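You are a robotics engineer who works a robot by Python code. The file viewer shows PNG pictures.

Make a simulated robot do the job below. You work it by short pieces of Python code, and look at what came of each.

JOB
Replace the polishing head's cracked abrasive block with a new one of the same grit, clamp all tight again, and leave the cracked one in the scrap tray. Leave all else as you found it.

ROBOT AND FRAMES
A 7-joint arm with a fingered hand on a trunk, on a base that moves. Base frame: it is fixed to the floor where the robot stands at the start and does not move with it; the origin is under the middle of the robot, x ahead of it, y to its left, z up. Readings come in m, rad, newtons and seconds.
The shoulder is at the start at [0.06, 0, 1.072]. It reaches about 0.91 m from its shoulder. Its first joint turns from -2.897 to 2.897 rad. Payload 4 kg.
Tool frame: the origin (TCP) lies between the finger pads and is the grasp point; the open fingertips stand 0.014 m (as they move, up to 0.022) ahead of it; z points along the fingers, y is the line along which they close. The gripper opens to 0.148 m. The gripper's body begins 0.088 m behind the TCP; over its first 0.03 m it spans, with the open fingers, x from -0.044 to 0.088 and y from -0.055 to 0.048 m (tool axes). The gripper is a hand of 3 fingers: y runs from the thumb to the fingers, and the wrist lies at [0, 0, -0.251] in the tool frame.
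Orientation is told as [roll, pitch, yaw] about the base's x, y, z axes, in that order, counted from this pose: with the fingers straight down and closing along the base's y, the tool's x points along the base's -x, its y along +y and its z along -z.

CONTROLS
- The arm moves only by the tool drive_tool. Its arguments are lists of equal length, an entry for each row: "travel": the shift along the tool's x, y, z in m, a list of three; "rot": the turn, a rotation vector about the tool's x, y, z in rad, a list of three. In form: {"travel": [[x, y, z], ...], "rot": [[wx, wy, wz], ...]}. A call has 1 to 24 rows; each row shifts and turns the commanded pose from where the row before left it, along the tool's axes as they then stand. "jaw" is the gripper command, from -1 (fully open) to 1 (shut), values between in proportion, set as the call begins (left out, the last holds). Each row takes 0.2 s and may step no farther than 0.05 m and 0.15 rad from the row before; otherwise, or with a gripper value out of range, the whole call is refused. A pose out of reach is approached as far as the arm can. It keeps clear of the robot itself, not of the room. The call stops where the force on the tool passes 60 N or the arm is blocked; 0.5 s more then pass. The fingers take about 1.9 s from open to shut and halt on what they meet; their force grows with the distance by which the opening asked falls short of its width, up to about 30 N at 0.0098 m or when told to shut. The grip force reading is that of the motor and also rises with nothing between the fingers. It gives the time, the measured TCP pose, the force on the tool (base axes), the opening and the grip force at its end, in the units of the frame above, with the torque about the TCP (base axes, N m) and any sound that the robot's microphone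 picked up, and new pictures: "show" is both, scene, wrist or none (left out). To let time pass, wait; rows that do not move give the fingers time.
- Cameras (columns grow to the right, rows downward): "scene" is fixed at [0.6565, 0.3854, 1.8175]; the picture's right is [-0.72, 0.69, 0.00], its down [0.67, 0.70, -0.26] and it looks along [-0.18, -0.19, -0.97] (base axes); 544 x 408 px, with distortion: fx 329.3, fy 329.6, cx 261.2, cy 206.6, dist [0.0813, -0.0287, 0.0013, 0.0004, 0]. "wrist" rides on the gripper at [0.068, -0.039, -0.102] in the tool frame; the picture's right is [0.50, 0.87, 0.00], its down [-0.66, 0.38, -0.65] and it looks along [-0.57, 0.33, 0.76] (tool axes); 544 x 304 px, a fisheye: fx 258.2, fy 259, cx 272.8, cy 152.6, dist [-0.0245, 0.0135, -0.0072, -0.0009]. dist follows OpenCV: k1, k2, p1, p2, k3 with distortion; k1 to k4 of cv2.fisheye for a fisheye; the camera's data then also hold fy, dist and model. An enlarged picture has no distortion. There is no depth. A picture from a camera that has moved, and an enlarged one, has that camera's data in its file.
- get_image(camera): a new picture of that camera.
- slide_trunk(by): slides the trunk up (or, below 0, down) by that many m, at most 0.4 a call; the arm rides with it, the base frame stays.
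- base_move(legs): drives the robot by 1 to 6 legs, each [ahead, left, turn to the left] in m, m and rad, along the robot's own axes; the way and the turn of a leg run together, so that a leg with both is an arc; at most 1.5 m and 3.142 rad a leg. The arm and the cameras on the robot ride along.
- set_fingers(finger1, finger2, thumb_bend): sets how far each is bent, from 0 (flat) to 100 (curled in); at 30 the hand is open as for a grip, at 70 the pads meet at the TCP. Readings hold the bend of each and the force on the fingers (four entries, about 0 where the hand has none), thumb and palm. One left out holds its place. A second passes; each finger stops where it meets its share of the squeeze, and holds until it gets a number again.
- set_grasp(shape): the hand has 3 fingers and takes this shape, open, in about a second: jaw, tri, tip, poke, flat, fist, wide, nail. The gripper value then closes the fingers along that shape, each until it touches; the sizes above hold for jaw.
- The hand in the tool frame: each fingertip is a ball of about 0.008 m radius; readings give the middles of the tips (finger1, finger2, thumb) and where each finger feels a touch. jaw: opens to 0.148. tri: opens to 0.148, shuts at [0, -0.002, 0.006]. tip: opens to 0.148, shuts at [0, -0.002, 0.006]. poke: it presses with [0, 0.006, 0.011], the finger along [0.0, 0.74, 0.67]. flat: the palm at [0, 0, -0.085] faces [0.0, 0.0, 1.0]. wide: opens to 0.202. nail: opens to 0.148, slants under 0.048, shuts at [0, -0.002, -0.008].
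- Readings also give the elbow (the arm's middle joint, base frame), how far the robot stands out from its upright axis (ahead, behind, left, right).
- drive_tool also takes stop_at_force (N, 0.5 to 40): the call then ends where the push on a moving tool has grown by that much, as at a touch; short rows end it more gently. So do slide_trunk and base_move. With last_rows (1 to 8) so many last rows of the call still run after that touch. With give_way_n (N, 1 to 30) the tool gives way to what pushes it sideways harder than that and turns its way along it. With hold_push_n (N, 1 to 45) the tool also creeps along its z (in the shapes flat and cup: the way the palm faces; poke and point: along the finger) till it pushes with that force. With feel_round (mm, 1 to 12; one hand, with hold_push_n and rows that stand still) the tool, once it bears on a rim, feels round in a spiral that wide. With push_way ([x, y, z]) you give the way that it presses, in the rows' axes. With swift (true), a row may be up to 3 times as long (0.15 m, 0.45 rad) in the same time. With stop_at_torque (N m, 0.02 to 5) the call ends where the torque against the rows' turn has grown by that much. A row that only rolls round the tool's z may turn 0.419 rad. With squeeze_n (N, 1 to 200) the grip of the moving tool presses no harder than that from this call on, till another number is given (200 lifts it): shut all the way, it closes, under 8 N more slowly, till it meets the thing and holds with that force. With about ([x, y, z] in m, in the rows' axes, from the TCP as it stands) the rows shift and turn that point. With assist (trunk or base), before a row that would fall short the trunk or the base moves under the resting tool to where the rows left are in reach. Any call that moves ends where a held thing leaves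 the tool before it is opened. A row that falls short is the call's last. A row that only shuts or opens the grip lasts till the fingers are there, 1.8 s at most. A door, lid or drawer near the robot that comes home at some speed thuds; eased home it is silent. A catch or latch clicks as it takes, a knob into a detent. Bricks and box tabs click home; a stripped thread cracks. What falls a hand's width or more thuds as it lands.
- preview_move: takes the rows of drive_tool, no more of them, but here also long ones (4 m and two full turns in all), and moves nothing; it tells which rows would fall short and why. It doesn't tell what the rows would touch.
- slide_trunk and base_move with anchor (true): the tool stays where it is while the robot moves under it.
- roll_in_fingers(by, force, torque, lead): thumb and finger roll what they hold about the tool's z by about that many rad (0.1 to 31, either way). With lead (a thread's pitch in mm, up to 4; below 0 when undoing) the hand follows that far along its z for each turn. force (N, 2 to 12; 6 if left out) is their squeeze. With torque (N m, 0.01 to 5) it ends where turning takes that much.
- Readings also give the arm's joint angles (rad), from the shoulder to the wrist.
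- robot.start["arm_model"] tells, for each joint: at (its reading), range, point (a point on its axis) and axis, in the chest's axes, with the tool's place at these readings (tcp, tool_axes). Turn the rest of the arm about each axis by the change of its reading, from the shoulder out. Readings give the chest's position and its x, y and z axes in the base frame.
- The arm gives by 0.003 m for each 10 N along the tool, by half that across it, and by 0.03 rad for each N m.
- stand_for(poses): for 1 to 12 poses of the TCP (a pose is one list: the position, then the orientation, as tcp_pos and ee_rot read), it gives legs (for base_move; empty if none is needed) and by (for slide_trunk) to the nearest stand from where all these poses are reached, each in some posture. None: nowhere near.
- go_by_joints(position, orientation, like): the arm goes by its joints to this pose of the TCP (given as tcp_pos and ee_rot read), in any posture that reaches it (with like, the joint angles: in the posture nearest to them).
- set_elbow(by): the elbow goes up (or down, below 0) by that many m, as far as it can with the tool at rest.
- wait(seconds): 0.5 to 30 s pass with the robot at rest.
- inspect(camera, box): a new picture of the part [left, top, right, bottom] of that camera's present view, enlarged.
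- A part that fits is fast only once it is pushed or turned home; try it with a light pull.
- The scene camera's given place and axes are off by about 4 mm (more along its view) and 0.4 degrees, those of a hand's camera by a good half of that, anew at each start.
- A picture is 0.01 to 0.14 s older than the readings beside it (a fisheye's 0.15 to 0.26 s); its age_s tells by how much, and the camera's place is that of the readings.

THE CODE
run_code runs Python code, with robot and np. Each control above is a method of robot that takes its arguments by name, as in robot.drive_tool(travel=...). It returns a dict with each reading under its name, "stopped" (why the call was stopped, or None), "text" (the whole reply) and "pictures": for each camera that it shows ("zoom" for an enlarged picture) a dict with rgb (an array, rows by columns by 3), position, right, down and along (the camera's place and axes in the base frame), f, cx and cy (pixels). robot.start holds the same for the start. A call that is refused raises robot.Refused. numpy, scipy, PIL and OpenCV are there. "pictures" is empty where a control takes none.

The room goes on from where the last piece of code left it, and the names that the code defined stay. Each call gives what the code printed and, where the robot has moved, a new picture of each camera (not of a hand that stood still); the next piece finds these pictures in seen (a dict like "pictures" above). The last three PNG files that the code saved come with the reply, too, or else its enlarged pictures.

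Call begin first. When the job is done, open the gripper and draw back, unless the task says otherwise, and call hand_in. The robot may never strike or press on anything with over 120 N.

Request:
begin()

```text
The code runs in /workdir/runs/start0.
t: 0.0
tcp_pos: [0.3225, -0.1408, 1.0078]
ee_rot: [-0.001, -0.001, 0.001]
contact_force: [-0.3, 0.5, 0.3]
moment: [-0.01, -0.03, 0.01]
width: 0.1478
finger_force: 0.1
shape: jaw
bend: [30.0, 30.0, 30.0]
finger forces: [0.0, 0.0, 0.0, 0.0, 0.1, 0.0]
fingertips: [[0.0714, 0.0407, 0.0065], [-0.0711, 0.0416, 0.006], [-0.0002, -0.0821, 0.0062]]
joint angles: [0.286, -0.084, -0.197, 2.248, -0.021, 0.976, -2.044]
elbow: [0.0605, -0.0068, 1.4128]
trunk travel left (down, up): [-0.507, 0.083]
robot x, y, heading: [-0.0044, 0.0013, 0.002]
stands out: [0.404, 0.285, 0.322, 0.261]
chest position: [-0.0001, -0.0004, 1.0725]
chest axes: [[1.0, 0.0, 0.0], [0.0, 1.0, 0.0], [0.0, 0.0, 1.0]]
at 0 s; pictures: scene, wrist
```

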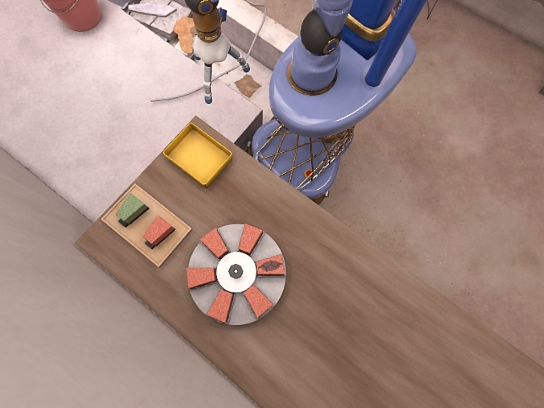

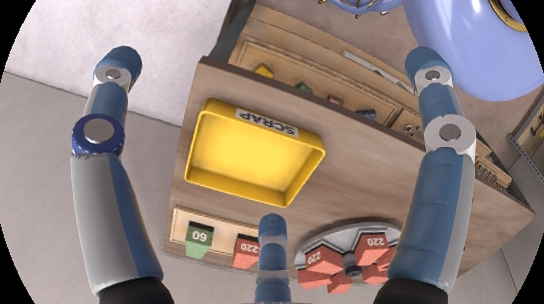

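```python
from PIL import Image
import cv2
print(robot.start.keys())
print(robot.start['arm_model'])
for k,v in robot.start['pictures'].items():
    print(k,{a:b for a,b in v.items() if a!='rgb'})
r=robot.inspect(camera='scene',box=[176,215,296,335])
Image.fromarray(r['pictures']['zoom']['rgb']).save('a.png')
print({a:b for a,b in r['pictures']['zoom'].items() if a!='rgb'}, r['pictures']['zoom']['rgb'].shape)
r=robot.inspect(camera='scene',box=[95,175,200,275])
Image.fromarray(r['pictures']['zoom']['rgb']).save('b.png')
r=robot.inspect(camera='wrist',box=[160,170,420,304])
Image.fromarray(r['pictures']['zoom']['rgb']).save('c.png')
```

```text
dict_keys(['stopped', 'text', 't', 'tcp_pos', 'ee_rot', 'contact_force', 'moment', 'width', 'finger_force', 'shape', 'bend', 'finger forces', 'fingertips', 'joint angles', 'elbow', 'trunk travel left (down, up)', 'robot x, y, heading', 'stands out', 'chest position', 'chest axes', 'pictures', 'arm_model'])
{'at': [0.28623, -0.08412, -0.19809, 2.24833, -0.02025, 0.97581, -2.04308], 'range': [[-2.86234, 2.86234], [-1.46608, 2.05949], [-2.56563, 2.56563], [0.03491, 2.56563], [-2.86234, 2.86234], [-2.00713, 2.00713], [-3.00197, 3.00197]], 'point': [[0.06, 0.0, -0.1617], [0.06, 0.0, 0.0002], [0.0519, 0.0024, 0.1008], [0.065, -0.009, 0.3386], [0.1592, -0.058, 0.3108], [0.3214, -0.1409, 0.1876], [0.3214, -0.1409, 0.1176]], 'axis': [[0.0, 0.0, -1.0], [0.2824, 0.9593, 0.0], [-0.0807, 0.0237, 0.9965], [0.465, 0.8852, 0.0166], [0.7374, -0.3769, -0.5605], [0.455, 0.8905, -0.0002], [-0.0001, -0.0001, -1.0]], 'slides': [False, False, False, False, False, False, False], 'tcp': [0.3214, -0.1409, -0.0631], 'tool_axes': [[-1.0, 0.0, 0.0001], [0.0, 1.0, -0.0001], [-0.0001, -0.0001, -1.0]]}
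scene {'position': array([0.6565, 0.3854, 1.8175]), 'right': array([-0.7231,  0.6908,  0.    ]), 'down': array([ 0.6668,  0.698 , -0.2611]), 'along': array([-0.1804, -0.1888, -0.9653]), 'f': 329.3, 'cx': 261.2, 'cy': 206.6, 'fy': 329.6, 'dist': array([ 0.0813, -0.0287,  0.0013,  0.0004,  0.    ]), 'model': 'radial', 'age_s': 0.094}
wrist {'position': array([ 0.2525, -0.1813,  1.1098]), 'right': array([-5.00e-01,  8.66e-01, -6.00e-04]), 'down': array([0.6541, 0.3781, 0.6551]), 'along': array([ 0.5675,  0.3272, -0.7556]), 'f': 258.2, 'cx': 272.8, 'cy': 152.6, 'fy': 259.0, 'dist': array([-0.0245,  0.0135, -0.0072, -0.0009]), 'model': 'fisheye', 'age_s': 0.188}
{'position': array([0.6565, 0.3854, 1.8175]), 'right': array([-0.7231,  0.6908,  0.    ]), 'down': array([ 0.6668,  0.698 , -0.2611]), 'along': array([-0.1804, -0.1888, -0.9653]), 'f': 1140.5, 'cx': 358.5, 'cy': -29.0, 'age_s': 0.094} (410, 544, 3)
at 0 s; pictures: a.png, b.png, c.png
```

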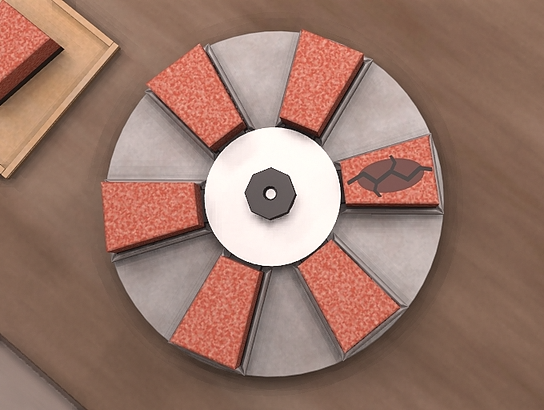

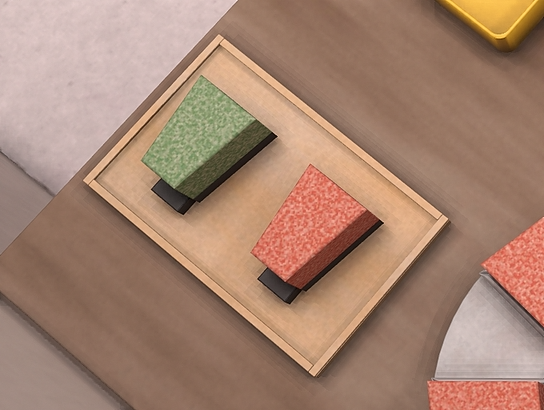

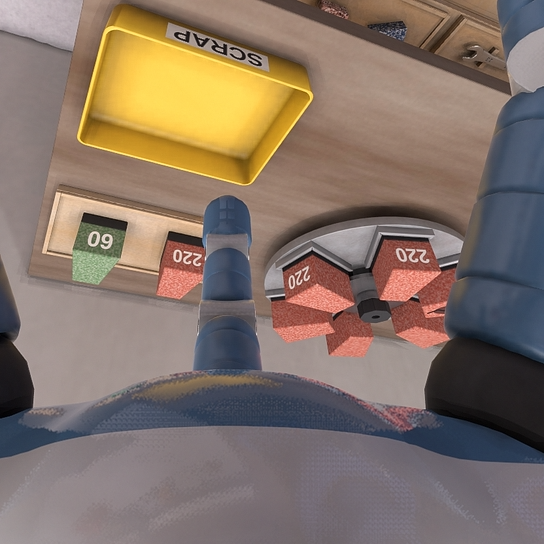

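```python
def zoom(cam,box,name):
    r=robot.inspect(camera=cam,box=box)
    p=r['pictures']['zoom']
    Image.fromarray(p['rgb']).save(name)
    return p
z1=zoom('wrist',[220,10,420,140],'a.png')
z2=zoom('wrist',[290,215,410,300],'b.png')
z3=zoom('scene',[220,245,295,300],'c.png')
```

```text
at 0 s; pictures: a.png, b.png, c.png
```

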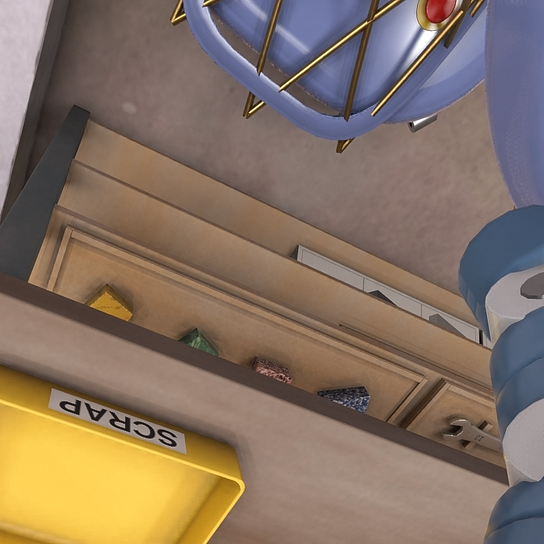

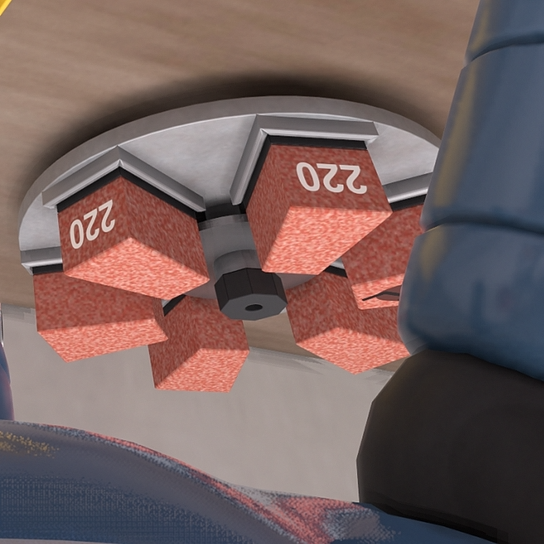

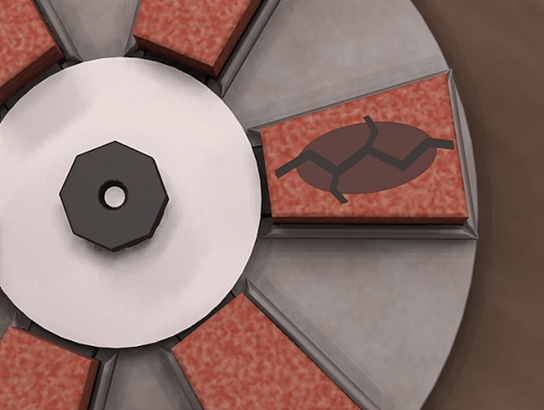

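```python
from scipy.spatial.transform import Rotation as Rot
np.set_printoptions(precision=4,suppress=True,linewidth=150)
R0=np.diag([-1.,1,-1])
def rpy2R(e): return Rot.from_euler('xyz',e).as_matrix()@R0
def R2rpy(R): return Rot.from_matrix(R@R0.T).as_euler('xyz')
def ray(p,u,v):
    fx=p['f']; fy=p.get('fy',fx)
    K=np.array([[fx,0,p['cx']],[0,fy,p['cy']],[0,0,1.]])
    pt=np.array([[[u,v]]],float)
    if 'dist' in p and p.get('model')=='fisheye':
        x,y=cv2.fisheye.undistortPoints(pt,K,np.array(p['dist'],float))[0,0]
    elif 'dist' in p:
        x,y=cv2.undistortPoints(pt,K,np.array(p['dist'],float))[0,0]
    else:
        x,y=(u-p['cx'])/fx,(v-p['cy'])/fy
    d=x*np.array(p['right'])+y*np.array(p['down'])+np.array(p['along'])
    return np.array(p['position']),d/np.linalg.norm(d)
def proj(p,X):
    X=np.atleast_2d(X)-p['position']
    c=np.stack([X@p['right'],X@p['down'],X@p['along']],1)
    fx=p['f']; fy=p.get('fy',fx)
    K=np.array([[fx,0,p['cx']],[0,fy,p['cy']],[0,0,1.]])
    if 'dist' in p and p.get('model')=='fisheye':
        return cv2.fisheye.projectPoints(c[None],np.zeros(3),np.zeros(3),K,np.array(p['dist'],float))[0][0]
    elif 'dist' in p:
        return cv2.projectPoints(c,np.zeros(3),np.zeros(3),K,np.array(p['dist'],float))[0][:,0]
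    return np.stack([c[:,0]/c[:,2]*fx+p['cx'],c[:,1]/c[:,2]*fy+p['cy']],1)
def onz(p,u,v,z):
    o,d=ray(p,u,v); return o+d*(z-o[2])/d[2]
def tri(*obs):
    A=np.zeros((3,3));b=np.zeros(3);rs=[]
    for p,u,v in obs:
        o,d=ray(p,u,v);M=np.eye(3)-np.outer(d,d);A+=M;b+=M@o;rs.append((o,M))
    X=np.linalg.solve(A,b)
    return X,np.array([np.linalg.norm(M@(X-o)) for o,M in rs])
S0=robot.start['pictures']['scene'];W0=robot.start['pictures']['wrist']
print('nut',tri((z3,114,196),(z2,253,307)))
print('table corner',tri((S0,196,116),(W0,202,57)))
print('table corner far',tri((S0,75,244),(W0,165,254)))
```

```text
nut (array([0.6628, 0.2868, 0.8816]), array([0.0016, 0.0016]))
table corner (array([ 0.4004, -0.2091,  0.782 ]), array([0.0021, 0.0021]))
table corner far (array([ 0.9566, -0.122 ,  0.808 ]), array([0.0057, 0.0057]))
at 0 s; pictures: none, as the robot has not moved
```

```python
for n,(u,v) in dict(c1=(196,116),c2=(75,244),e1=(544,377),e2=(262,408),scrap=(198,155),red=(159,230),green=(131,207),head=(236,273),crack=(271,266)).items():
    print(n,onz(S0,u,v,0.79),onz(S0,u,v,0.86))
print(robot.start['text'])
```

```text
c1 [ 0.4034 -0.2064  0.79  ] [ 0.4206 -0.1661  0.86  ]
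c2 [ 0.9595 -0.1248  0.79  ] [ 0.9388 -0.09    0.86  ]
e1 [0.2397 1.0593 0.79  ] [0.2681 1.0134 0.86  ]
e2 [0.8532 0.5943 0.79  ] [0.8398 0.5801 0.86  ]
scrap [ 0.494  -0.0921  0.79  ] [ 0.5051 -0.0596  0.86  ]
red [0.7497 0.0172 0.79  ] [0.7433 0.0423 0.86  ]
green [ 0.7661 -0.1022  0.79  ] [ 0.7586 -0.069   0.86  ]
head [0.665 0.283 0.79 ] [0.6645 0.2899 0.86  ]
crack [0.5732 0.3418 0.79  ] [0.5789 0.3448 0.86  ]
t: 0.0
tcp_pos: [0.3225, -0.1408, 1.0078]
ee_rot: [-0.001, -0.001, 0.001]
contact_force: [-0.3, 0.5, 0.3]
moment: [-0.01, -0.03, 0.01]
width: 0.1478
finger_force: 0.1
shape: jaw
bend: [30.0, 30.0, 30.0]
finger forces: [0.0, 0.0, 0.0, 0.0, 0.1, 0.0]
fingertips: [[0.0714, 0.0407, 0.0065], [-0.0711, 0.0416, 0.006], [-0.0002, -0.0821, 0.0062]]
joint angles: [0.286, -0.084, -0.197, 2.248, -0.021, 0.976, -2.044]
elbow: [0.0605, -0.0068, 1.4128]
trunk travel left (down, up): [-0.507, 0.083]
robot x, y, heading: [-0.0044, 0.0013, 0.002]
stands out: [0.404, 0.285, 0.322, 0.261]
chest position: [-0.0001, -0.0004, 1.0725]
chest axes: [[1.0, 0.0, 0.0], [0.0, 1.0, 0.0], [0.0, 0.0, 1.0]]
at 0 s; pictures: none, as the robot has not moved
```

```python
poses=[[0.663,0.287,0.87,0,0,0],[0.663,0.287,0.98,0,0,0],[0.578,0.345,0.85,0,0,0.9],[0.745,0.035,0.83,0,0,0.13],[0.745,0.035,0.95,0,0,0.13],[0.497,-0.085,0.85,0,0,0]]
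r=robot.stand_for(poses=poses);print(r['text'])
r=robot.stand_for(poses=poses[:3]);print(r['text'])
za=zoom('scene',[220,80,400,230],'a.png')
zb=zoom('wrist',[190,0,544,200],'b.png')
```

```text
legs: [[0.15, 0.075, 0.0]]
by: 0.0
legs: [[0.15, 0.075, 0.0]]
by: 0.0
at 0 s; pictures: scene, wrist, a.png, b.png
```

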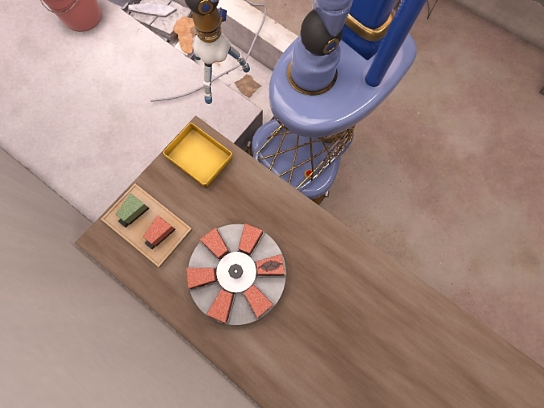

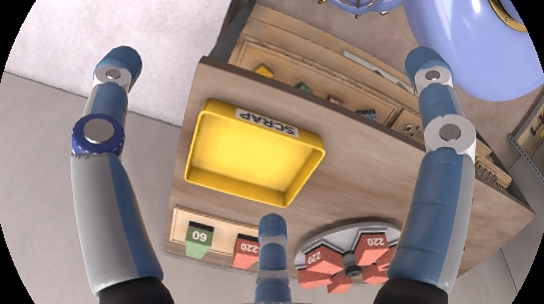

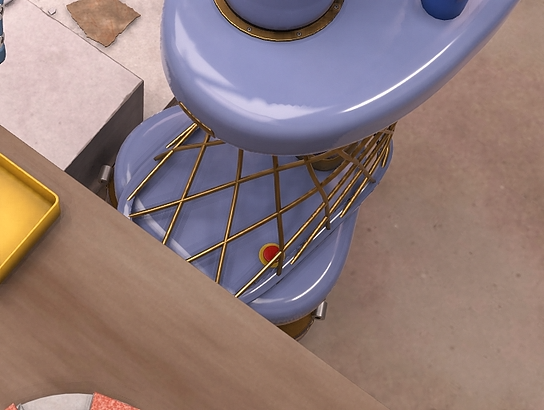

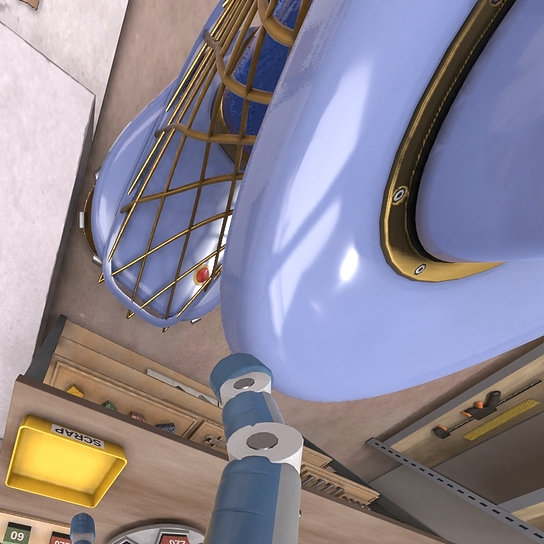

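```python
n=np.array([0.992,0.129])
print('red button',tri((za,269,254),(zb,202,274)))
for z in (0.15,0.2,0.3):
    for uv in [(345,150),(247,117),(300,135),(430,120)]:
        X=onz(z1,*uv,z);print(z,uv,X,X[:2]@n)
for z in (0.0,0.1,0.2):
    X=onz(z1,88,115,z);print('shelf',z,X,X[:2]@n)
for z in (0.8,0.85,0.9):
    for uv in [(225,335),(250,385),(320,400)]:
        X=onz(zb,*uv,z);print('chest',z,uv,X,X[:2]@n)
    for uv in [(165,70),(200,125),(290,155)]:
        X=onz(za,*uv,z);print('chest s',z,uv,X,X[:2]@n)
```

```text
red button (array([0.0776, 0.1213, 0.2705]), array([0.002, 0.002]))
0.15 (345, 150) [0.2354 0.1807 0.15  ] 0.2568249751769915
0.15 (247, 117) [0.2757 0.0277 0.15  ] 0.2770939334059103
0.15 (300, 135) [0.2544 0.1093 0.15  ] 0.2664629214024413
0.15 (430, 120) [0.1455 0.2605 0.15  ] 0.17795950483514725
0.2 (345, 150) [0.2363 0.1619 0.2   ] 0.2552760756574566
0.2 (247, 117) [0.2745 0.0168 0.2   ] 0.27448913900051813
0.2 (300, 135) [0.2543 0.0942 0.2   ] 0.2644119409167963
0.2 (430, 120) [0.1511 0.2375 0.2   ] 0.18051903781935508
0.3 (345, 150) [0.2381 0.1241 0.3   ] 0.2521782766183869
0.3 (247, 117) [ 0.2721 -0.005   0.3   ] 0.26927955018973354
0.3 (300, 135) [0.2541 0.0639 0.3   ] 0.26030997994550636
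0.3 (430, 120) [0.1622 0.1915 0.3   ] 0.18563810378777063
shelf 0.0 [ 0.4102 -0.1719  0.    ] 0.3847845037143335
shelf 0.1 [ 0.396  -0.1728  0.1   ] 0.3705754386833068
shelf 0.2 [ 0.3818 -0.1736  0.2   ] 0.3563663736522802
chest 0.8 (225, 335) [0.2124 0.0032 0.8   ] 0.21113884769403954
chest 0.8 (250, 385) [0.2357 0.0907 0.8   ] 0.24552092445171622
chest 0.8 (320, 400) [0.1964 0.2051 0.8   ] 0.22129885287402343
chest s 0.8 (165, 70) [ 0.1944 -0.0521  0.8   ] 0.18615554249725388
chest s 0.8 (200, 125) [0.2166 0.0332 0.8   ] 0.21919757938086
chest s 0.8 (290, 155) [0.1654 0.1388 0.8   ] 0.18195155922489306
chest 0.85 (225, 335) [ 0.2189 -0.0266  0.85  ] 0.2137136463231487
chest 0.85 (250, 385) [0.2384 0.0468 0.85  ] 0.2425466467803611
chest 0.85 (320, 400) [0.2055 0.1428 0.85  ] 0.22223388307511713
chest s 0.85 (165, 70) [ 0.2171 -0.0306  0.85  ] 0.21145328488068116
chest s 0.85 (200, 125) [0.2383 0.0505 0.85  ] 0.24287163444813956
chest s 0.85 (290, 155) [0.1895 0.1509 0.85  ] 0.20745588555290811
chest 0.9 (225, 335) [ 0.2254 -0.0564  0.9   ] 0.2162884449522579
chest 0.9 (250, 385) [0.2411 0.0029 0.9   ] 0.23957236910900598
chest 0.9 (320, 400) [0.2145 0.0804 0.9   ] 0.22316891327621083
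chest s 0.9 (165, 70) [ 0.2398 -0.0091  0.9   ] 0.23675102726410854
chest s 0.9 (200, 125) [0.2599 0.0678 0.9   ] 0.26654568951541924
chest s 0.9 (290, 155) [0.2136 0.163  0.9   ] 0.23296021188092322
at 0 s; pictures: none, as the robot has not moved
```

```python
r=robot.base_move(legs=[[0,0.09,0],[0,0,0.13],[0.05,0.01,0]])
print(r['text'])
last=r
```

```text
t: 2.3
tcp_pos: [0.3862, 0.0089, 1.0081]
ee_rot: [-0.001, 0.001, 0.132]
contact_force: [0.0, -0.2, -1.0]
moment: [-0.02, 0.04, -0.03]
width: 0.1478
finger_force: 0.2
shape: jaw
bend: [30.0, 30.0, 30.0]
finger forces: [0.0, 0.1, 0.0, 0.1, 0.0, 0.1]
fingertips: [[0.0714, 0.0407, 0.0065], [-0.0711, 0.0416, 0.006], [-0.0002, -0.0821, 0.0062]]
joint angles: [0.286, -0.084, -0.197, 2.248, -0.021, 0.977, -2.042]
elbow: [0.113, 0.1059, 1.4116]
trunk travel left (down, up): [-0.507, 0.083]
robot x, y, heading: [0.048, 0.1059, 0.133]
stands out: [0.406, 0.338, 0.323, 0.304]
chest position: [0.0489, 0.107, 1.0716]
chest axes: [[0.9912, 0.1322, -0.0016], [-0.1322, 0.9912, -0.0004], [0.0016, 0.0006, 1.0]]
at 2 s; pictures: scene, wrist
```

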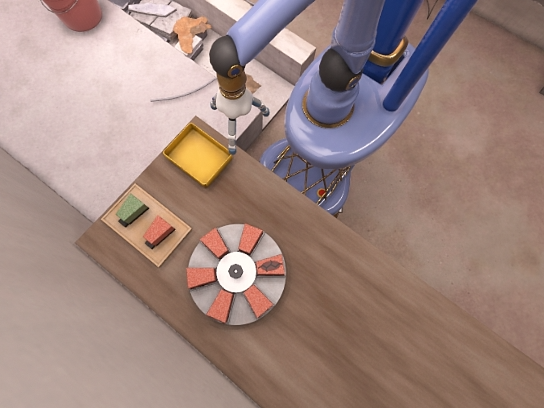

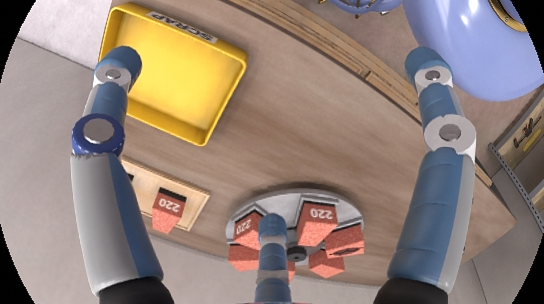

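```python
def cur():
    return np.array(last['tcp_pos']),rpy2R(last['ee_rot'])
def rows_to(p1,R1,p0=None,Ra=None,step=0.04,astep=0.12,nmin=1):
    if p0 is None: p0,Ra=cur()
    p1=np.array(p1,float)
    rv=Rot.from_matrix(Ra.T@R1).as_rotvec()
    n=int(max(nmin,np.ceil(np.linalg.norm(p1-p0)/step),np.ceil(np.linalg.norm(rv)/astep)))
    T=[];W=[];R=Ra.copy()
    for i in range(n):
        T.append((R.T@((p1-p0)/n)).tolist());W.append((rv/n).tolist())
        R=R@Rot.from_rotvec(rv/n).as_matrix()
    return T,W
def brief(r):
    print('t',r['t'],'pos',np.array(r['tcp_pos']),'rot',np.array(r['ee_rot']),'F',r['contact_force'],'M',r['moment'],'w',r['width'],'ff',r['finger_force'],'stop:',r['stopped'])
    known=('t:','tcp_pos','ee_rot','contact_force','moment','width','finger_force','shape','bend','finger forces','fingertips','joint angles','elbow','trunk travel','robot x','stands out','chest ')
    for l in r['text'].split('\n'):
        if l.strip() and not l.startswith(known): print('   >',l)
def drive(**kw):
    global last
    last=robot.drive_tool(**kw);return last
def goto(p,e=None,step=0.04,astep=0.12,nmin=1,quiet=False,**kw):
    R1=cur()[1] if e is None else (e if np.shape(e)==(3,3) else rpy2R(e))
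    T,W=rows_to(p,R1,step=step,astep=astep,nmin=nmin)
    for i in range(0,len(T),24):
        r=drive(travel=T[i:i+24],rot=W[i:i+24],**kw)
        if r['stopped']: break
    if not quiet or r['stopped']: brief(r)
    return r
def pic(cam):
    return robot.get_image(camera=cam)['pictures'][cam]
def preview(p,e):
    T,W=rows_to(p,rpy2R(e));print(robot.preview_move(travel=T,rot=W)['text'])
z4=zoom('wrist',[130,170,230,250],'a.png')
goto([0.60,0.27,1.0],[0,0,0.13])
print(last['joint angles'])
W1=pic('wrist')
```

```text
t 4.6 pos [0.5994 0.2691 1.002 ] rot [-0.003  0.003  0.132] F [-0.3, -0.2, 0.2] M [0.03, -0.04, 0.0] w 0.1478 ff 0.1 stop: None
   > joints allow a turn about the tool's z of: [5.061, -2.269]
[-0.122, 0.545, 0.079, 1.419, -0.045, 1.185, -1.365]
at 5 s; pictures: scene, wrist, a.png
```

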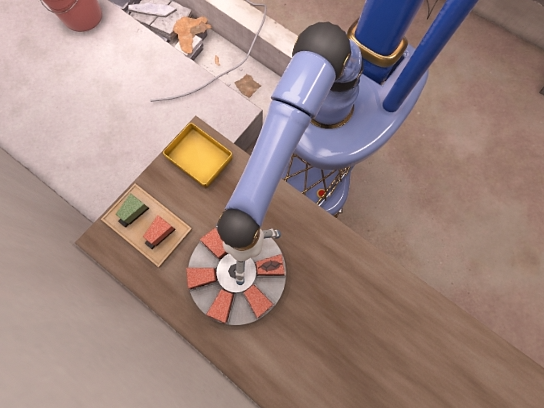

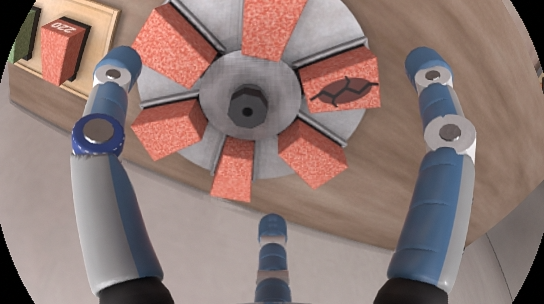

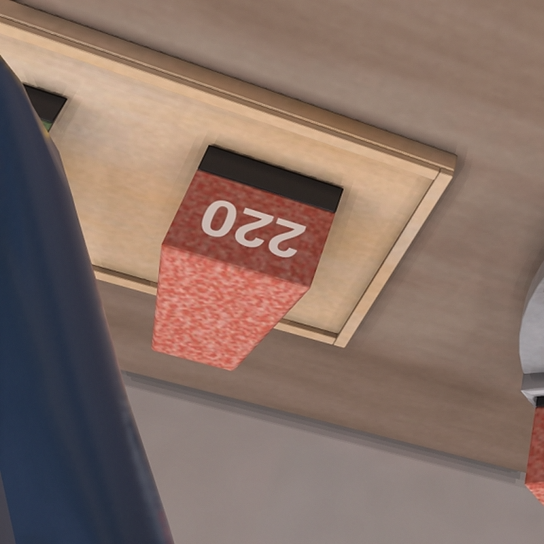

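```python
z5=zoom('wrist',[190,45,310,155],'a.png')
z6=zoom('wrist',[285,25,395,135],'b.png')
z7=zoom('wrist',[120,0,400,215],'c.png')
```

```text
at 5 s; pictures: a.png, b.png, c.png
```

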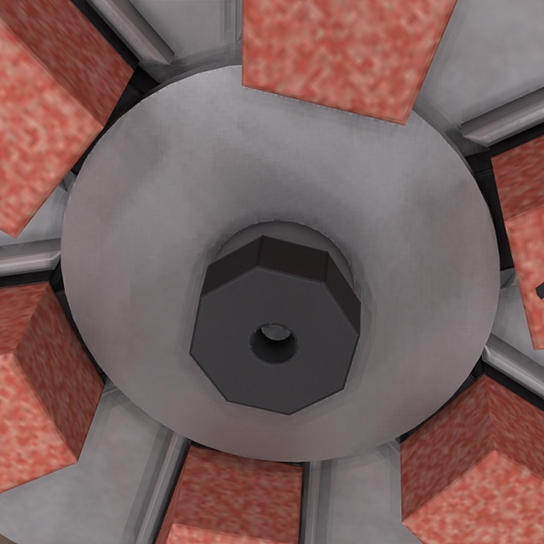

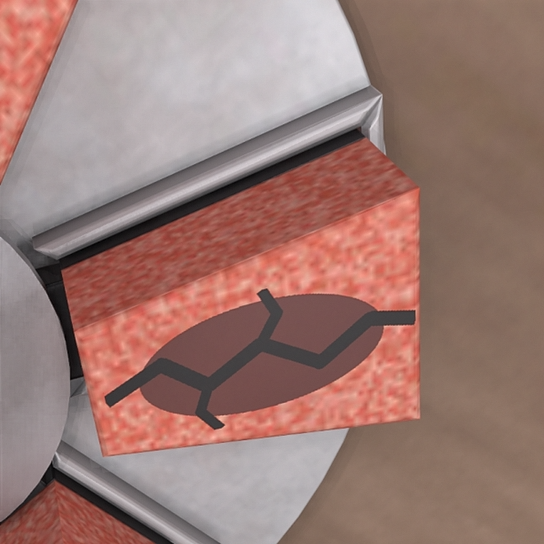

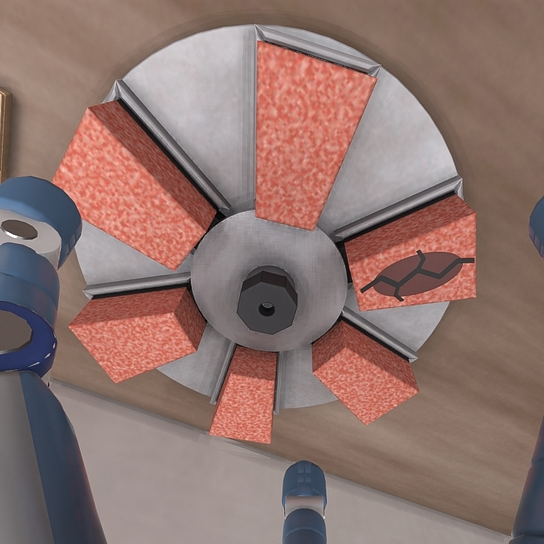

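```python
for a,b in [((75,330),(261,128)),((420,188),(447,73)),((420,418),(468,218)),((103,456),(271,217))]:
    print(tri((z6,*a),(z3,*b)))
print('nut',tri((z5,273,343),(z3,114,196),(z2,253,307)),tri((z5,273,343),(z2,253,307)))
goto([0.50,0.36,0.98],[0,0,-0.9])
W2=pic('wrist')
```

```text
(array([0.6029, 0.3082, 0.8833]), array([0.0001, 0.0001]))
(array([0.536 , 0.3429, 0.8845]), array([0.0001, 0.0001]))
(array([0.5689, 0.3879, 0.8848]), array([0.0003, 0.0003]))
(array([0.6233, 0.3355, 0.8841]), array([0.0001, 0.0001]))
nut (array([0.6624, 0.2864, 0.8813]), array([0.0008, 0.0016, 0.0018])) (array([0.6622, 0.2852, 0.8819]), array([0.0011, 0.0011]))
t 7.0 pos [0.4988 0.363  0.9789] rot [ 0.007  0.004 -0.902] F [0.2, -0.7, -1.1] M [0.01, -0.03, -0.02] w 0.1478 ff 0.1 stop: None
   > joints allow a turn about the tool's z of: [3.84, -3.665]
at 7 s; pictures: scene, wrist
```

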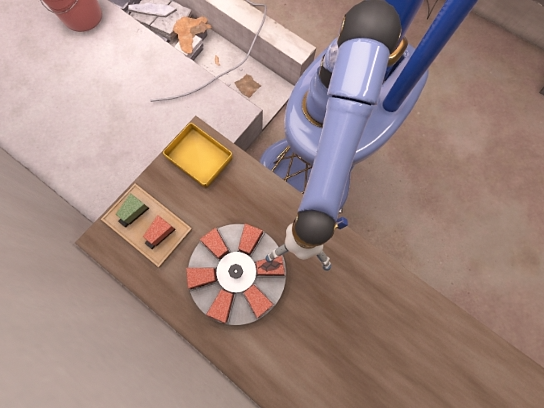

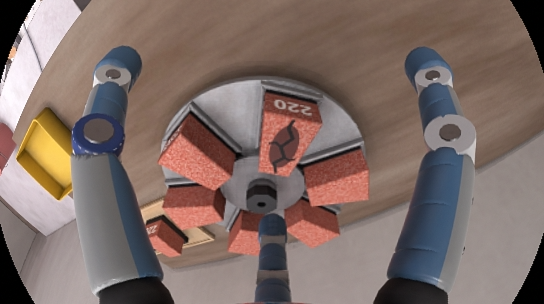

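```python
z8=zoom('wrist',[240,70,340,185],'a.png')
z9=zoom('wrist',[215,140,310,225],'b.png')
z10=zoom('wrist',[150,60,380,260],'c.png')
```

```text
at 7 s; pictures: a.png, b.png, c.png
```

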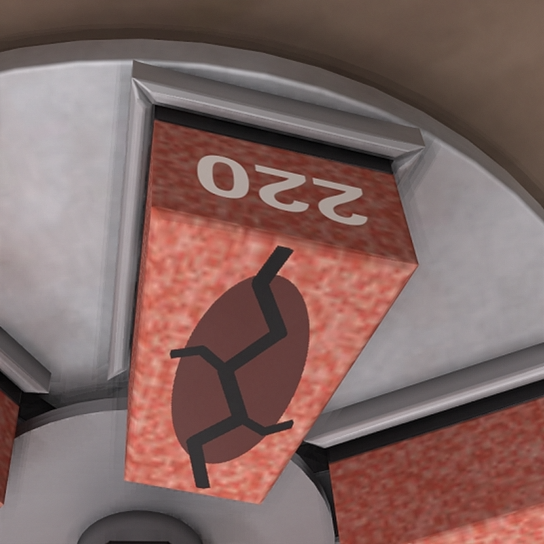

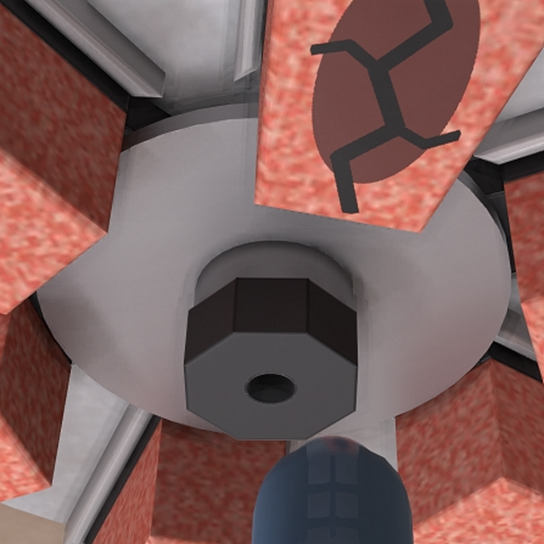

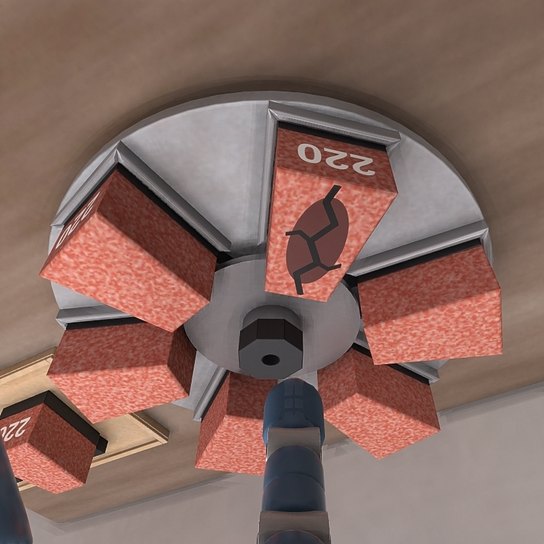

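```python
goto([0.63,0.32,0.97],[0,0,-2.3])
W3=pic('wrist')
z11=zoom('wrist',[170,20,400,215],'a.png')
Image.fromarray(W3['rgb']).save('b.png')
goto([0.63,0.25,0.97],[0,0,-0.5],quiet=True)
goto([0.64,0.25,0.97],[0,0,1.2])
W4=pic('wrist')
z12=zoom('wrist',[170,20,400,215],'c.png')
```

```text
t 9.9 pos [0.6292 0.3198 0.9701] rot [-0.001 -0.004 -2.299] F [-0.7, 0.5, 0.2] M [-0.02, 0.02, -0.03] w 0.1478 ff 0.1 stop: None
   > joints allow a turn about the tool's z of: [2.269, -4.363]
t 16.5 pos [0.638  0.251  0.9706] rot [0.002 0.003 1.195] F [0.7, 1.0, -0.8] M [0.02, -0.03, 0.0] w 0.1478 ff 0.1 stop: None
   > joints allow a turn about the tool's z of: [5.934, -0.873]
at 16 s; pictures: scene, wrist, a.png, b.png, c.png
```

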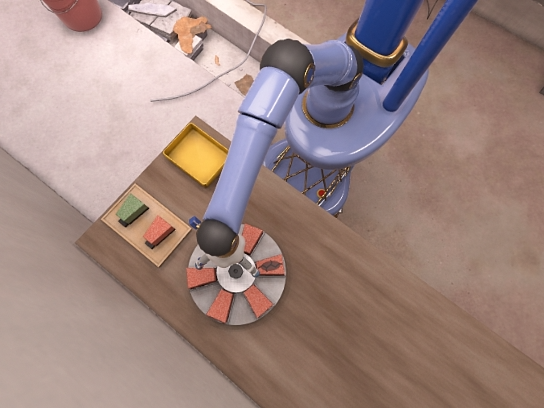

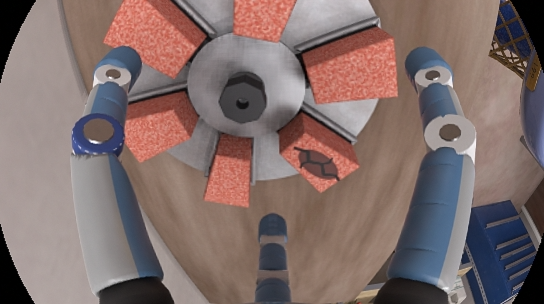

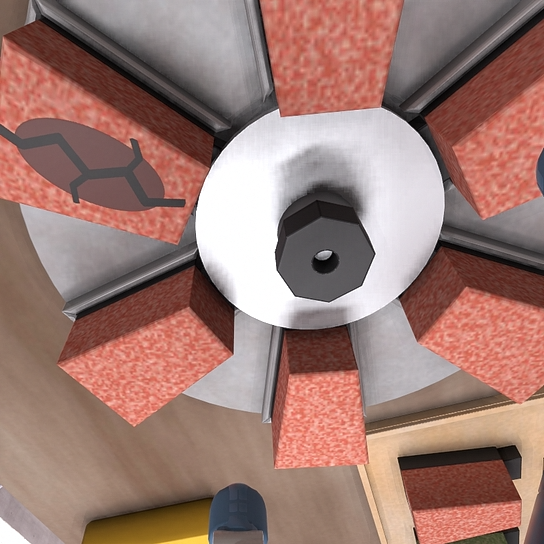

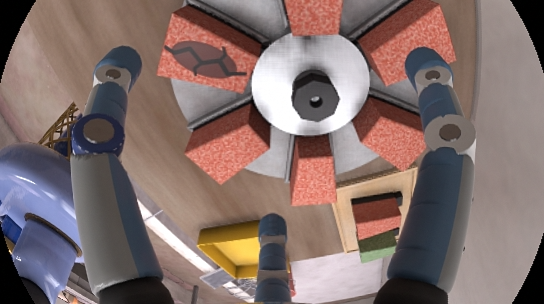

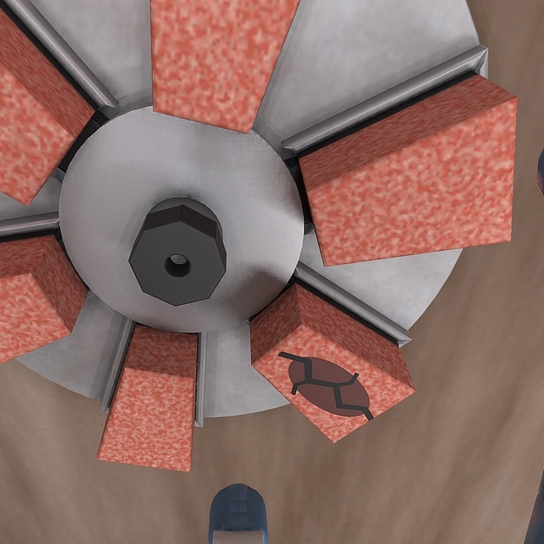

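```python
from scipy.optimize import least_squares
CAMP=np.array([0.068,-0.039,-0.102])
def corr(p,d):
    # d: 3 shift (camera axes), 3 rot (camera axes)
    M=np.stack([p['right'],p['down'],p['along']],1)
    U,_,Vt=np.linalg.svd(M);M=U@Vt
    M2=M@Rot.from_rotvec(d[3:]).as_matrix()
    q=dict(p);q['position']=np.array(p['position'])+M@d[:3]
    q['right'],q['down'],q['along']=M2.T
    return q
def headpts(m):
    cx,cy,zt,th,ri,ro,wi,wo,zn,rn,tn=m
    P=[]
    for k in range(6):
        a=th+k*np.pi/3;u=np.array([np.cos(a),np.sin(a)]);v=np.array([-u[1],u[0]])
        for r_,w_ in ((ri,wi),(ro,wo),(ro,-wo),(ri,-wi)):
            P.append([*(np.array([cx,cy])+r_*u+w_*v),zt])
    P.append([cx,cy,zn])
    for k in range(8):
        P.append([cx+rn*np.cos(tn+k*np.pi/4),cy+rn*np.sin(tn+k*np.pi/4),zn])
    return np.array(P)
for uv in [(258,265),(325,280),(360,331),(345,389)]:
    X=onz(z5,*uv,0.8815)-onz(z5,274,339,0.8815);print(np.hypot(*X[:2]),np.degrees(np.arctan2(X[1],X[0])))
obs=[(z6,'w',1,[(75,330),(420,188),(420,418),(103,456)]),
(z3,'s',0,[(261,128),(447,73),(468,218),(271,217),(114,195)]),
(z8,'w',2,[(151,207),(417,264),(261,503),(125,481)]),
(z5,'w',1,[(243,86),(405,124),(273,343),(258,265),(325,280),(360,331),(345,389),(290,414),(228,401),(190,354),(199,298)]),
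(z9,'w',2,[(255,204),(421,233),(107,233),(270,388),(233,331),(309,332),(357,364),(357,406),(312,440),(239,438),(184,402),(184,362)]),
(z7,'w',1,[(257,41),(374,77),(256,217),(318,226),(88,108),(190,270),(69,326),(114,383),(198,349),(210,436),(270,443),(366,426),(418,394),(313,370),(476,213),(476,297),(361,311),(267,309)]),
(z10,'w',2,[(39,275),(171,333),(210,300),(398,193),(328,302),(266,291),(374,364),(502,354),(500,289),(377,459),(440,427),(194,468),(91,423),(47,372),(271,360)]),
(z11,'w',3,[(281,116),(381,107),(178,244),(58,364),(134,426),(233,354),(274,468),(367,465),(482,219),(524,402),(468,287),(325,263)]),
(z12,'w',4,[(154,111),(250,132),(324,265),(511,240),(516,97),(24,205),(97,459),(190,471),(333,443),(416,390),(251,359),(177,266)]),
(z2,'w',5,[(253,307),(264,271),(320,275),(391,210),(289,207),(156,390),(230,391),(69,361),(189,296),(62,277),(129,237)])]
m0=np.array([0.6628,0.2868,0.884,np.radians(144.5),0.061,0.135,0.017,0.028,0.8815,0.02,0.0])
X=onz(z5,258,265,0.8815)-onz(z5,274,339,0.8815);m0[10]=np.arctan2(X[1],X[0]);m0[9]=np.hypot(*X[:2])
P0=headpts(m0);idx=[]
for p,c,v,uvs in obs:
    ii=[]
    for uv in uvs:
        X=onz(p,*uv,0.883)
        ii.append(np.argmin(np.linalg.norm(P0-X,axis=1)))
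    idx.append(ii)
# the nut's corners: match relative to the hole
for j in (3,4):
    p,c,v,uvs=obs[j];h=[u for u,i in zip(uvs,idx[j]) if i==24][0]
    off=P0[24]-onz(p,*h,0.8815)
    for n_,uv in enumerate(uvs):
        if idx[j][n_]>24: idx[j][n_]=25+np.argmin(np.linalg.norm(P0[25:]-onz(p,*uv,0.8815)-off,axis=1))
def res(x):
    P=headpts(x[:11]);dw=x[11:17];ds=x[17:23];dv=x[23:].reshape(-1,6);out=[]
    for (p,c,v,uvs),ii in zip(obs,idx):
        q=corr(p,ds) if c=='s' else corr(p,dw+dv[v-1])
        out.append(((proj(q,P[ii])-np.array(uvs))/1.2).ravel())
    out+= [dw[:3]/0.0025,dw[3:]/0.004,ds[:3]/0.005,ds[3:]/0.007,(dv[:,:3]/0.0007).ravel(),(dv[:,3:]/0.002).ravel()]
    return np.concatenate(out)
sol=least_squares(res,np.r_[m0,np.zeros(12+30)],loss='soft_l1',x_scale=0.001)
x=sol.x;HM=x[:11];DW=x[11:17];DS=x[17:23]
print(HM,np.degrees(HM[3]),np.degrees(HM[10]));print(DW,DS);print(x[23:].reshape(-1,6));print(np.sqrt(np.mean(sol.fun**2)),np.abs(sol.fun).max())
print(np.sqrt(np.diag(np.linalg.inv(sol.jac.T@sol.jac)))[:23])
```

```text
0.019720063356385917 -135.27455090992206
0.02031161792947737 178.64285609313956
0.020856665402659336 133.8305040662417
0.022141133551296592 87.07646064984098
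[ 0.6606  0.2841  0.8819  2.5166  0.0603  0.1353  0.0169  0.0279  0.878   0.0211 -2.3473] 144.1895347393956 -134.48841499735835
[-0.0007 -0.001   0.0002  0.0048  0.0003 -0.0024] [ 0.0001 -0.0017 -0.0031  0.0015 -0.0007  0.0006]
[[-0.0003 -0.0003  0.0001  0.0032 -0.0002  0.0001]
 [-0.0001  0.0002 -0.0009 -0.0025  0.0007 -0.0016]
 [ 0.0003 -0.0005  0.0009  0.0007  0.0016 -0.0073]
 [-0.0001  0.0005 -0.0001 -0.0013 -0.0057  0.0263]
 [ 0.0002  0.0001 -0.      0.0013  0.0003  0.0006]]
1.9813863615075022 17.457621909531134
[0.0006 0.0006 0.0028 0.0027 0.0003 0.0006 0.0001 0.0002 0.0028 0.0001 0.0061 0.0007 0.0019 0.0019 0.0021 0.0021 0.0025 0.004  0.0043 0.0047 0.0045
 0.0042 0.0042]
at 16 s; pictures: none, as the robot has not moved
```

```python
P=headpts(HM);dv=x[23:].reshape(-1,6)
for (p,c,v,uvs),ii in zip(obs,idx):
    q=corr(p,DS) if c=='s' else corr(p,DW+dv[v-1])
    e=proj(q,P[ii])-np.array(uvs)
    print(c,v,p['f'],[(i,*np.round(a,1).tolist()) for i,a in zip(np.array(ii).tolist(),e)])
for W in (W1,W2,W3,W4,z7,z10,z11,z12): print({a:b for a,b in W.items() if a!='rgb' and a!='dist'})
```

```text
w 1 1032.6 [(0, -0.3, 1.9), (1, -0.2, 0.3), (2, 0.3, -0.3), (3, 0.4, -0.2)]
s 0 2393.7 [(0, -0.6, 0.5), (1, -0.1, 0.9), (2, 1.1, -0.3), (3, 1.1, -0.6), (24, -1.6, -0.3)]
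w 2 1160.9 [(1, 1.0, -0.2), (2, 0.2, 0.4), (3, -0.7, 0.3), (0, -0.5, -1.6)]
w 1 1063.8 [(4, -0.6, -0.9), (7, -0.4, 0.6), (24, 1.6, 0.1), (25, -1.4, -0.6), (32, -0.0, 0.6), (31, 0.5, 2.0), (30, -0.2, -1.6), (29, 0.8, 0.1), (28, 0.2, -0.4), (27, -0.1, -1.0), (26, 0.8, -2.1)]
w 2 1416.5 [(0, -0.2, -0.9), (3, -0.4, -0.7), (7, 0.1, 0.3), (24, 1.5, -1.0), (32, -0.2, -0.1), (31, -2.0, -1.0), (30, 1.3, 0.4), (29, -0.3, 3.0), (28, -4.8, -1.2), (27, -0.3, 0.7), (26, 3.4, 6.8), (25, -0.7, 2.2)]
w 1 379.9 [(5, 0.3, -0.4), (6, 3.2, 1.3), (4, -0.6, -0.2), (7, -4.7, 5.0), (10, -0.4, 0.1), (8, -15.3, 1.4), (14, -0.2, -0.0), (13, 2.1, 0.2), (12, -1.3, 2.2), (18, -1.1, -2.4), (17, 0.9, 0.2), (22, -0.2, -0.8), (21, 1.4, -2.7), (23, -0.2, 2.8), (1, 0.0, -0.2), (2, 0.2, 0.1), (3, -1.4, 0.1), (24, -0.1, -0.0)]
w 2 527.4 [(5, -0.2, -0.2), (4, 1.2, -0.9), (7, -0.2, 2.1), (2, -0.2, 0.1), (3, -1.5, -0.3), (0, -1.2, -0.2), (23, 0.4, 0.0), (22, 0.9, -0.7), (21, 0.9, -0.1), (18, 1.6, 0.0), (17, 0.5, 3.0), (14, 1.2, -1.5), (9, 1.8, -0.1), (10, -0.3, 3.2), (24, -0.0, -0.7)]
w 3 505.6 [(20, -0.4, 0.6), (23, -1.2, -0.2), (0, 0.1, 0.3), (6, -0.1, 0.1), (5, 1.2, 0.5), (4, 0.9, 0.1), (10, 1.3, 0.0), (9, 2.5, -1.9), (19, 0.5, -0.1), (14, -2.9, 1.6), (12, -1.1, -1.1), (24, 0.4, -1.9)]
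w 4 505.6 [(8, 0.1, -1.5), (11, -0.1, 0.6), (7, 0.5, 0.8), (6, -1.0, -0.1), (5, 1.4, -0.0), (12, 2.5, -0.0), (22, -2.5, 0.3), (21, -1.1, 0.6), (2, -0.7, -0.6), (1, -1.0, 0.1), (3, 0.1, 5.5), (24, 0.4, -1.0)]
w 5 880.1 [(24, 0.9, 0.3), (4, -2.0, -0.5), (7, -2.0, -1.8), (6, 0.6, 2.5), (5, 1.2, 0.1), (18, -0.0, -2.2), (17, 0.6, -0.3), (13, -3.5, 0.4), (8, -20.9, 3.2), (9, 1.8, -3.1), (10, 1.2, 1.2)]
{'position': array([0.538 , 0.2229, 1.1032]), 'right': array([-0.6117,  0.791 , -0.0006]), 'down': array([0.6004, 0.4647, 0.6508]), 'along': array([ 0.5151,  0.3977, -0.7593]), 'f': 258.2, 'cx': 272.8, 'cy': 152.6, 'fy': 259.0, 'model': 'fisheye', 'age_s': 0.177}
{'position': array([0.4254, 0.3906, 1.079 ]), 'right': array([0.3684, 0.9296, 0.0083]), 'down': array([ 0.7014, -0.2838,  0.6539]), 'along': array([ 0.6102, -0.2351, -0.7566]), 'f': 258.2, 'cx': 272.8, 'cy': 152.6, 'fy': 259.0, 'model': 'fisheye', 'age_s': 0.174}
{'position': array([0.6468, 0.3967, 1.0721]), 'right': array([ 0.9791, -0.2033, -0.0028]), 'down': array([-0.1515, -0.7389,  0.6565]), 'along': array([-0.1355, -0.6424, -0.7543]), 'f': 258.2, 'cx': 272.8, 'cy': 152.6, 'fy': 259.0, 'model': 'fisheye', 'age_s': 0.172}
{'position': array([0.6506, 0.1729, 1.071 ]), 'right': array([-0.9889, -0.1481,  0.0029]), 'down': array([-0.1103,  0.7493,  0.653 ]), 'along': array([-0.0989,  0.6454, -0.7574]), 'f': 258.2, 'cx': 272.8, 'cy': 152.6, 'fy': 259.0, 'model': 'fisheye', 'age_s': 0.165}
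{'position': array([0.538 , 0.2229, 1.1032]), 'right': array([-0.6117,  0.791 , -0.0006]), 'down': array([0.6004, 0.4647, 0.6508]), 'along': array([ 0.5151,  0.3977, -0.7593]), 'f': 379.9, 'cx': 304.1, 'cy': 369.4, 'age_s': 0.177}
{'position': array([0.4254, 0.3906, 1.079 ]), 'right': array([0.3684, 0.9296, 0.0083]), 'down': array([ 0.7014, -0.2838,  0.6539]), 'along': array([ 0.6102, -0.2351, -0.7566]), 'f': 527.4, 'cx': 293.5, 'cy': 252.1, 'age_s': 0.174}
{'position': array([0.6468, 0.3967, 1.0721]), 'right': array([ 0.9791, -0.2033, -0.0028]), 'down': array([-0.1515, -0.7389,  0.6565]), 'along': array([-0.1355, -0.6424, -0.7543]), 'f': 505.6, 'cx': 237.8, 'cy': 362.4, 'age_s': 0.172}
{'position': array([0.6506, 0.1729, 1.071 ]), 'right': array([-0.9889, -0.1481,  0.0029]), 'down': array([-0.1103,  0.7493,  0.653 ]), 'along': array([-0.0989,  0.6454, -0.7574]), 'f': 505.6, 'cx': 237.8, 'cy': 362.4, 'age_s': 0.165}
at 16 s; pictures: none, as the robot has not moved
```

```python
def wait(s=0.5):
    global last
    last=robot.wait(seconds=s);return last
wait(0.7);brief(last)
z12b=zoom('wrist',[170,20,400,215],'a.png')
def overlay(p,P,name,d=None,col=(0,255,0)):
    q=corr(p,DW if d is None else d);im=p['rgb'].copy()
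    for u,v in proj(q,P):
        if abs(u)<2000 and abs(v)<2000: cv2.circle(im,(int(round(u*16)),int(round(v*16))),32,col,1,cv2.LINE_AA,4)
    Image.fromarray(im).save(name)
overlay(z12b,headpts(HM),'b.png')
print(z12b['position'],z12b['right'],z12b['along'])
```

```text
t 17.2 pos [0.6378 0.2509 0.9705] rot [0.    0.001 1.193] F [0.4, -0.3, 0.7] M [-0.02, 0.02, -0.02] w 0.1478 ff 0.0 stop: None
   > mean force: [-0.1, 0.26, -0.1]
[0.6511 0.1723 1.071 ] [-0.9894 -0.145   0.0038] [-0.0976  0.6461 -0.757 ]
at 17 s; pictures: scene, wrist, a.png, b.png
```

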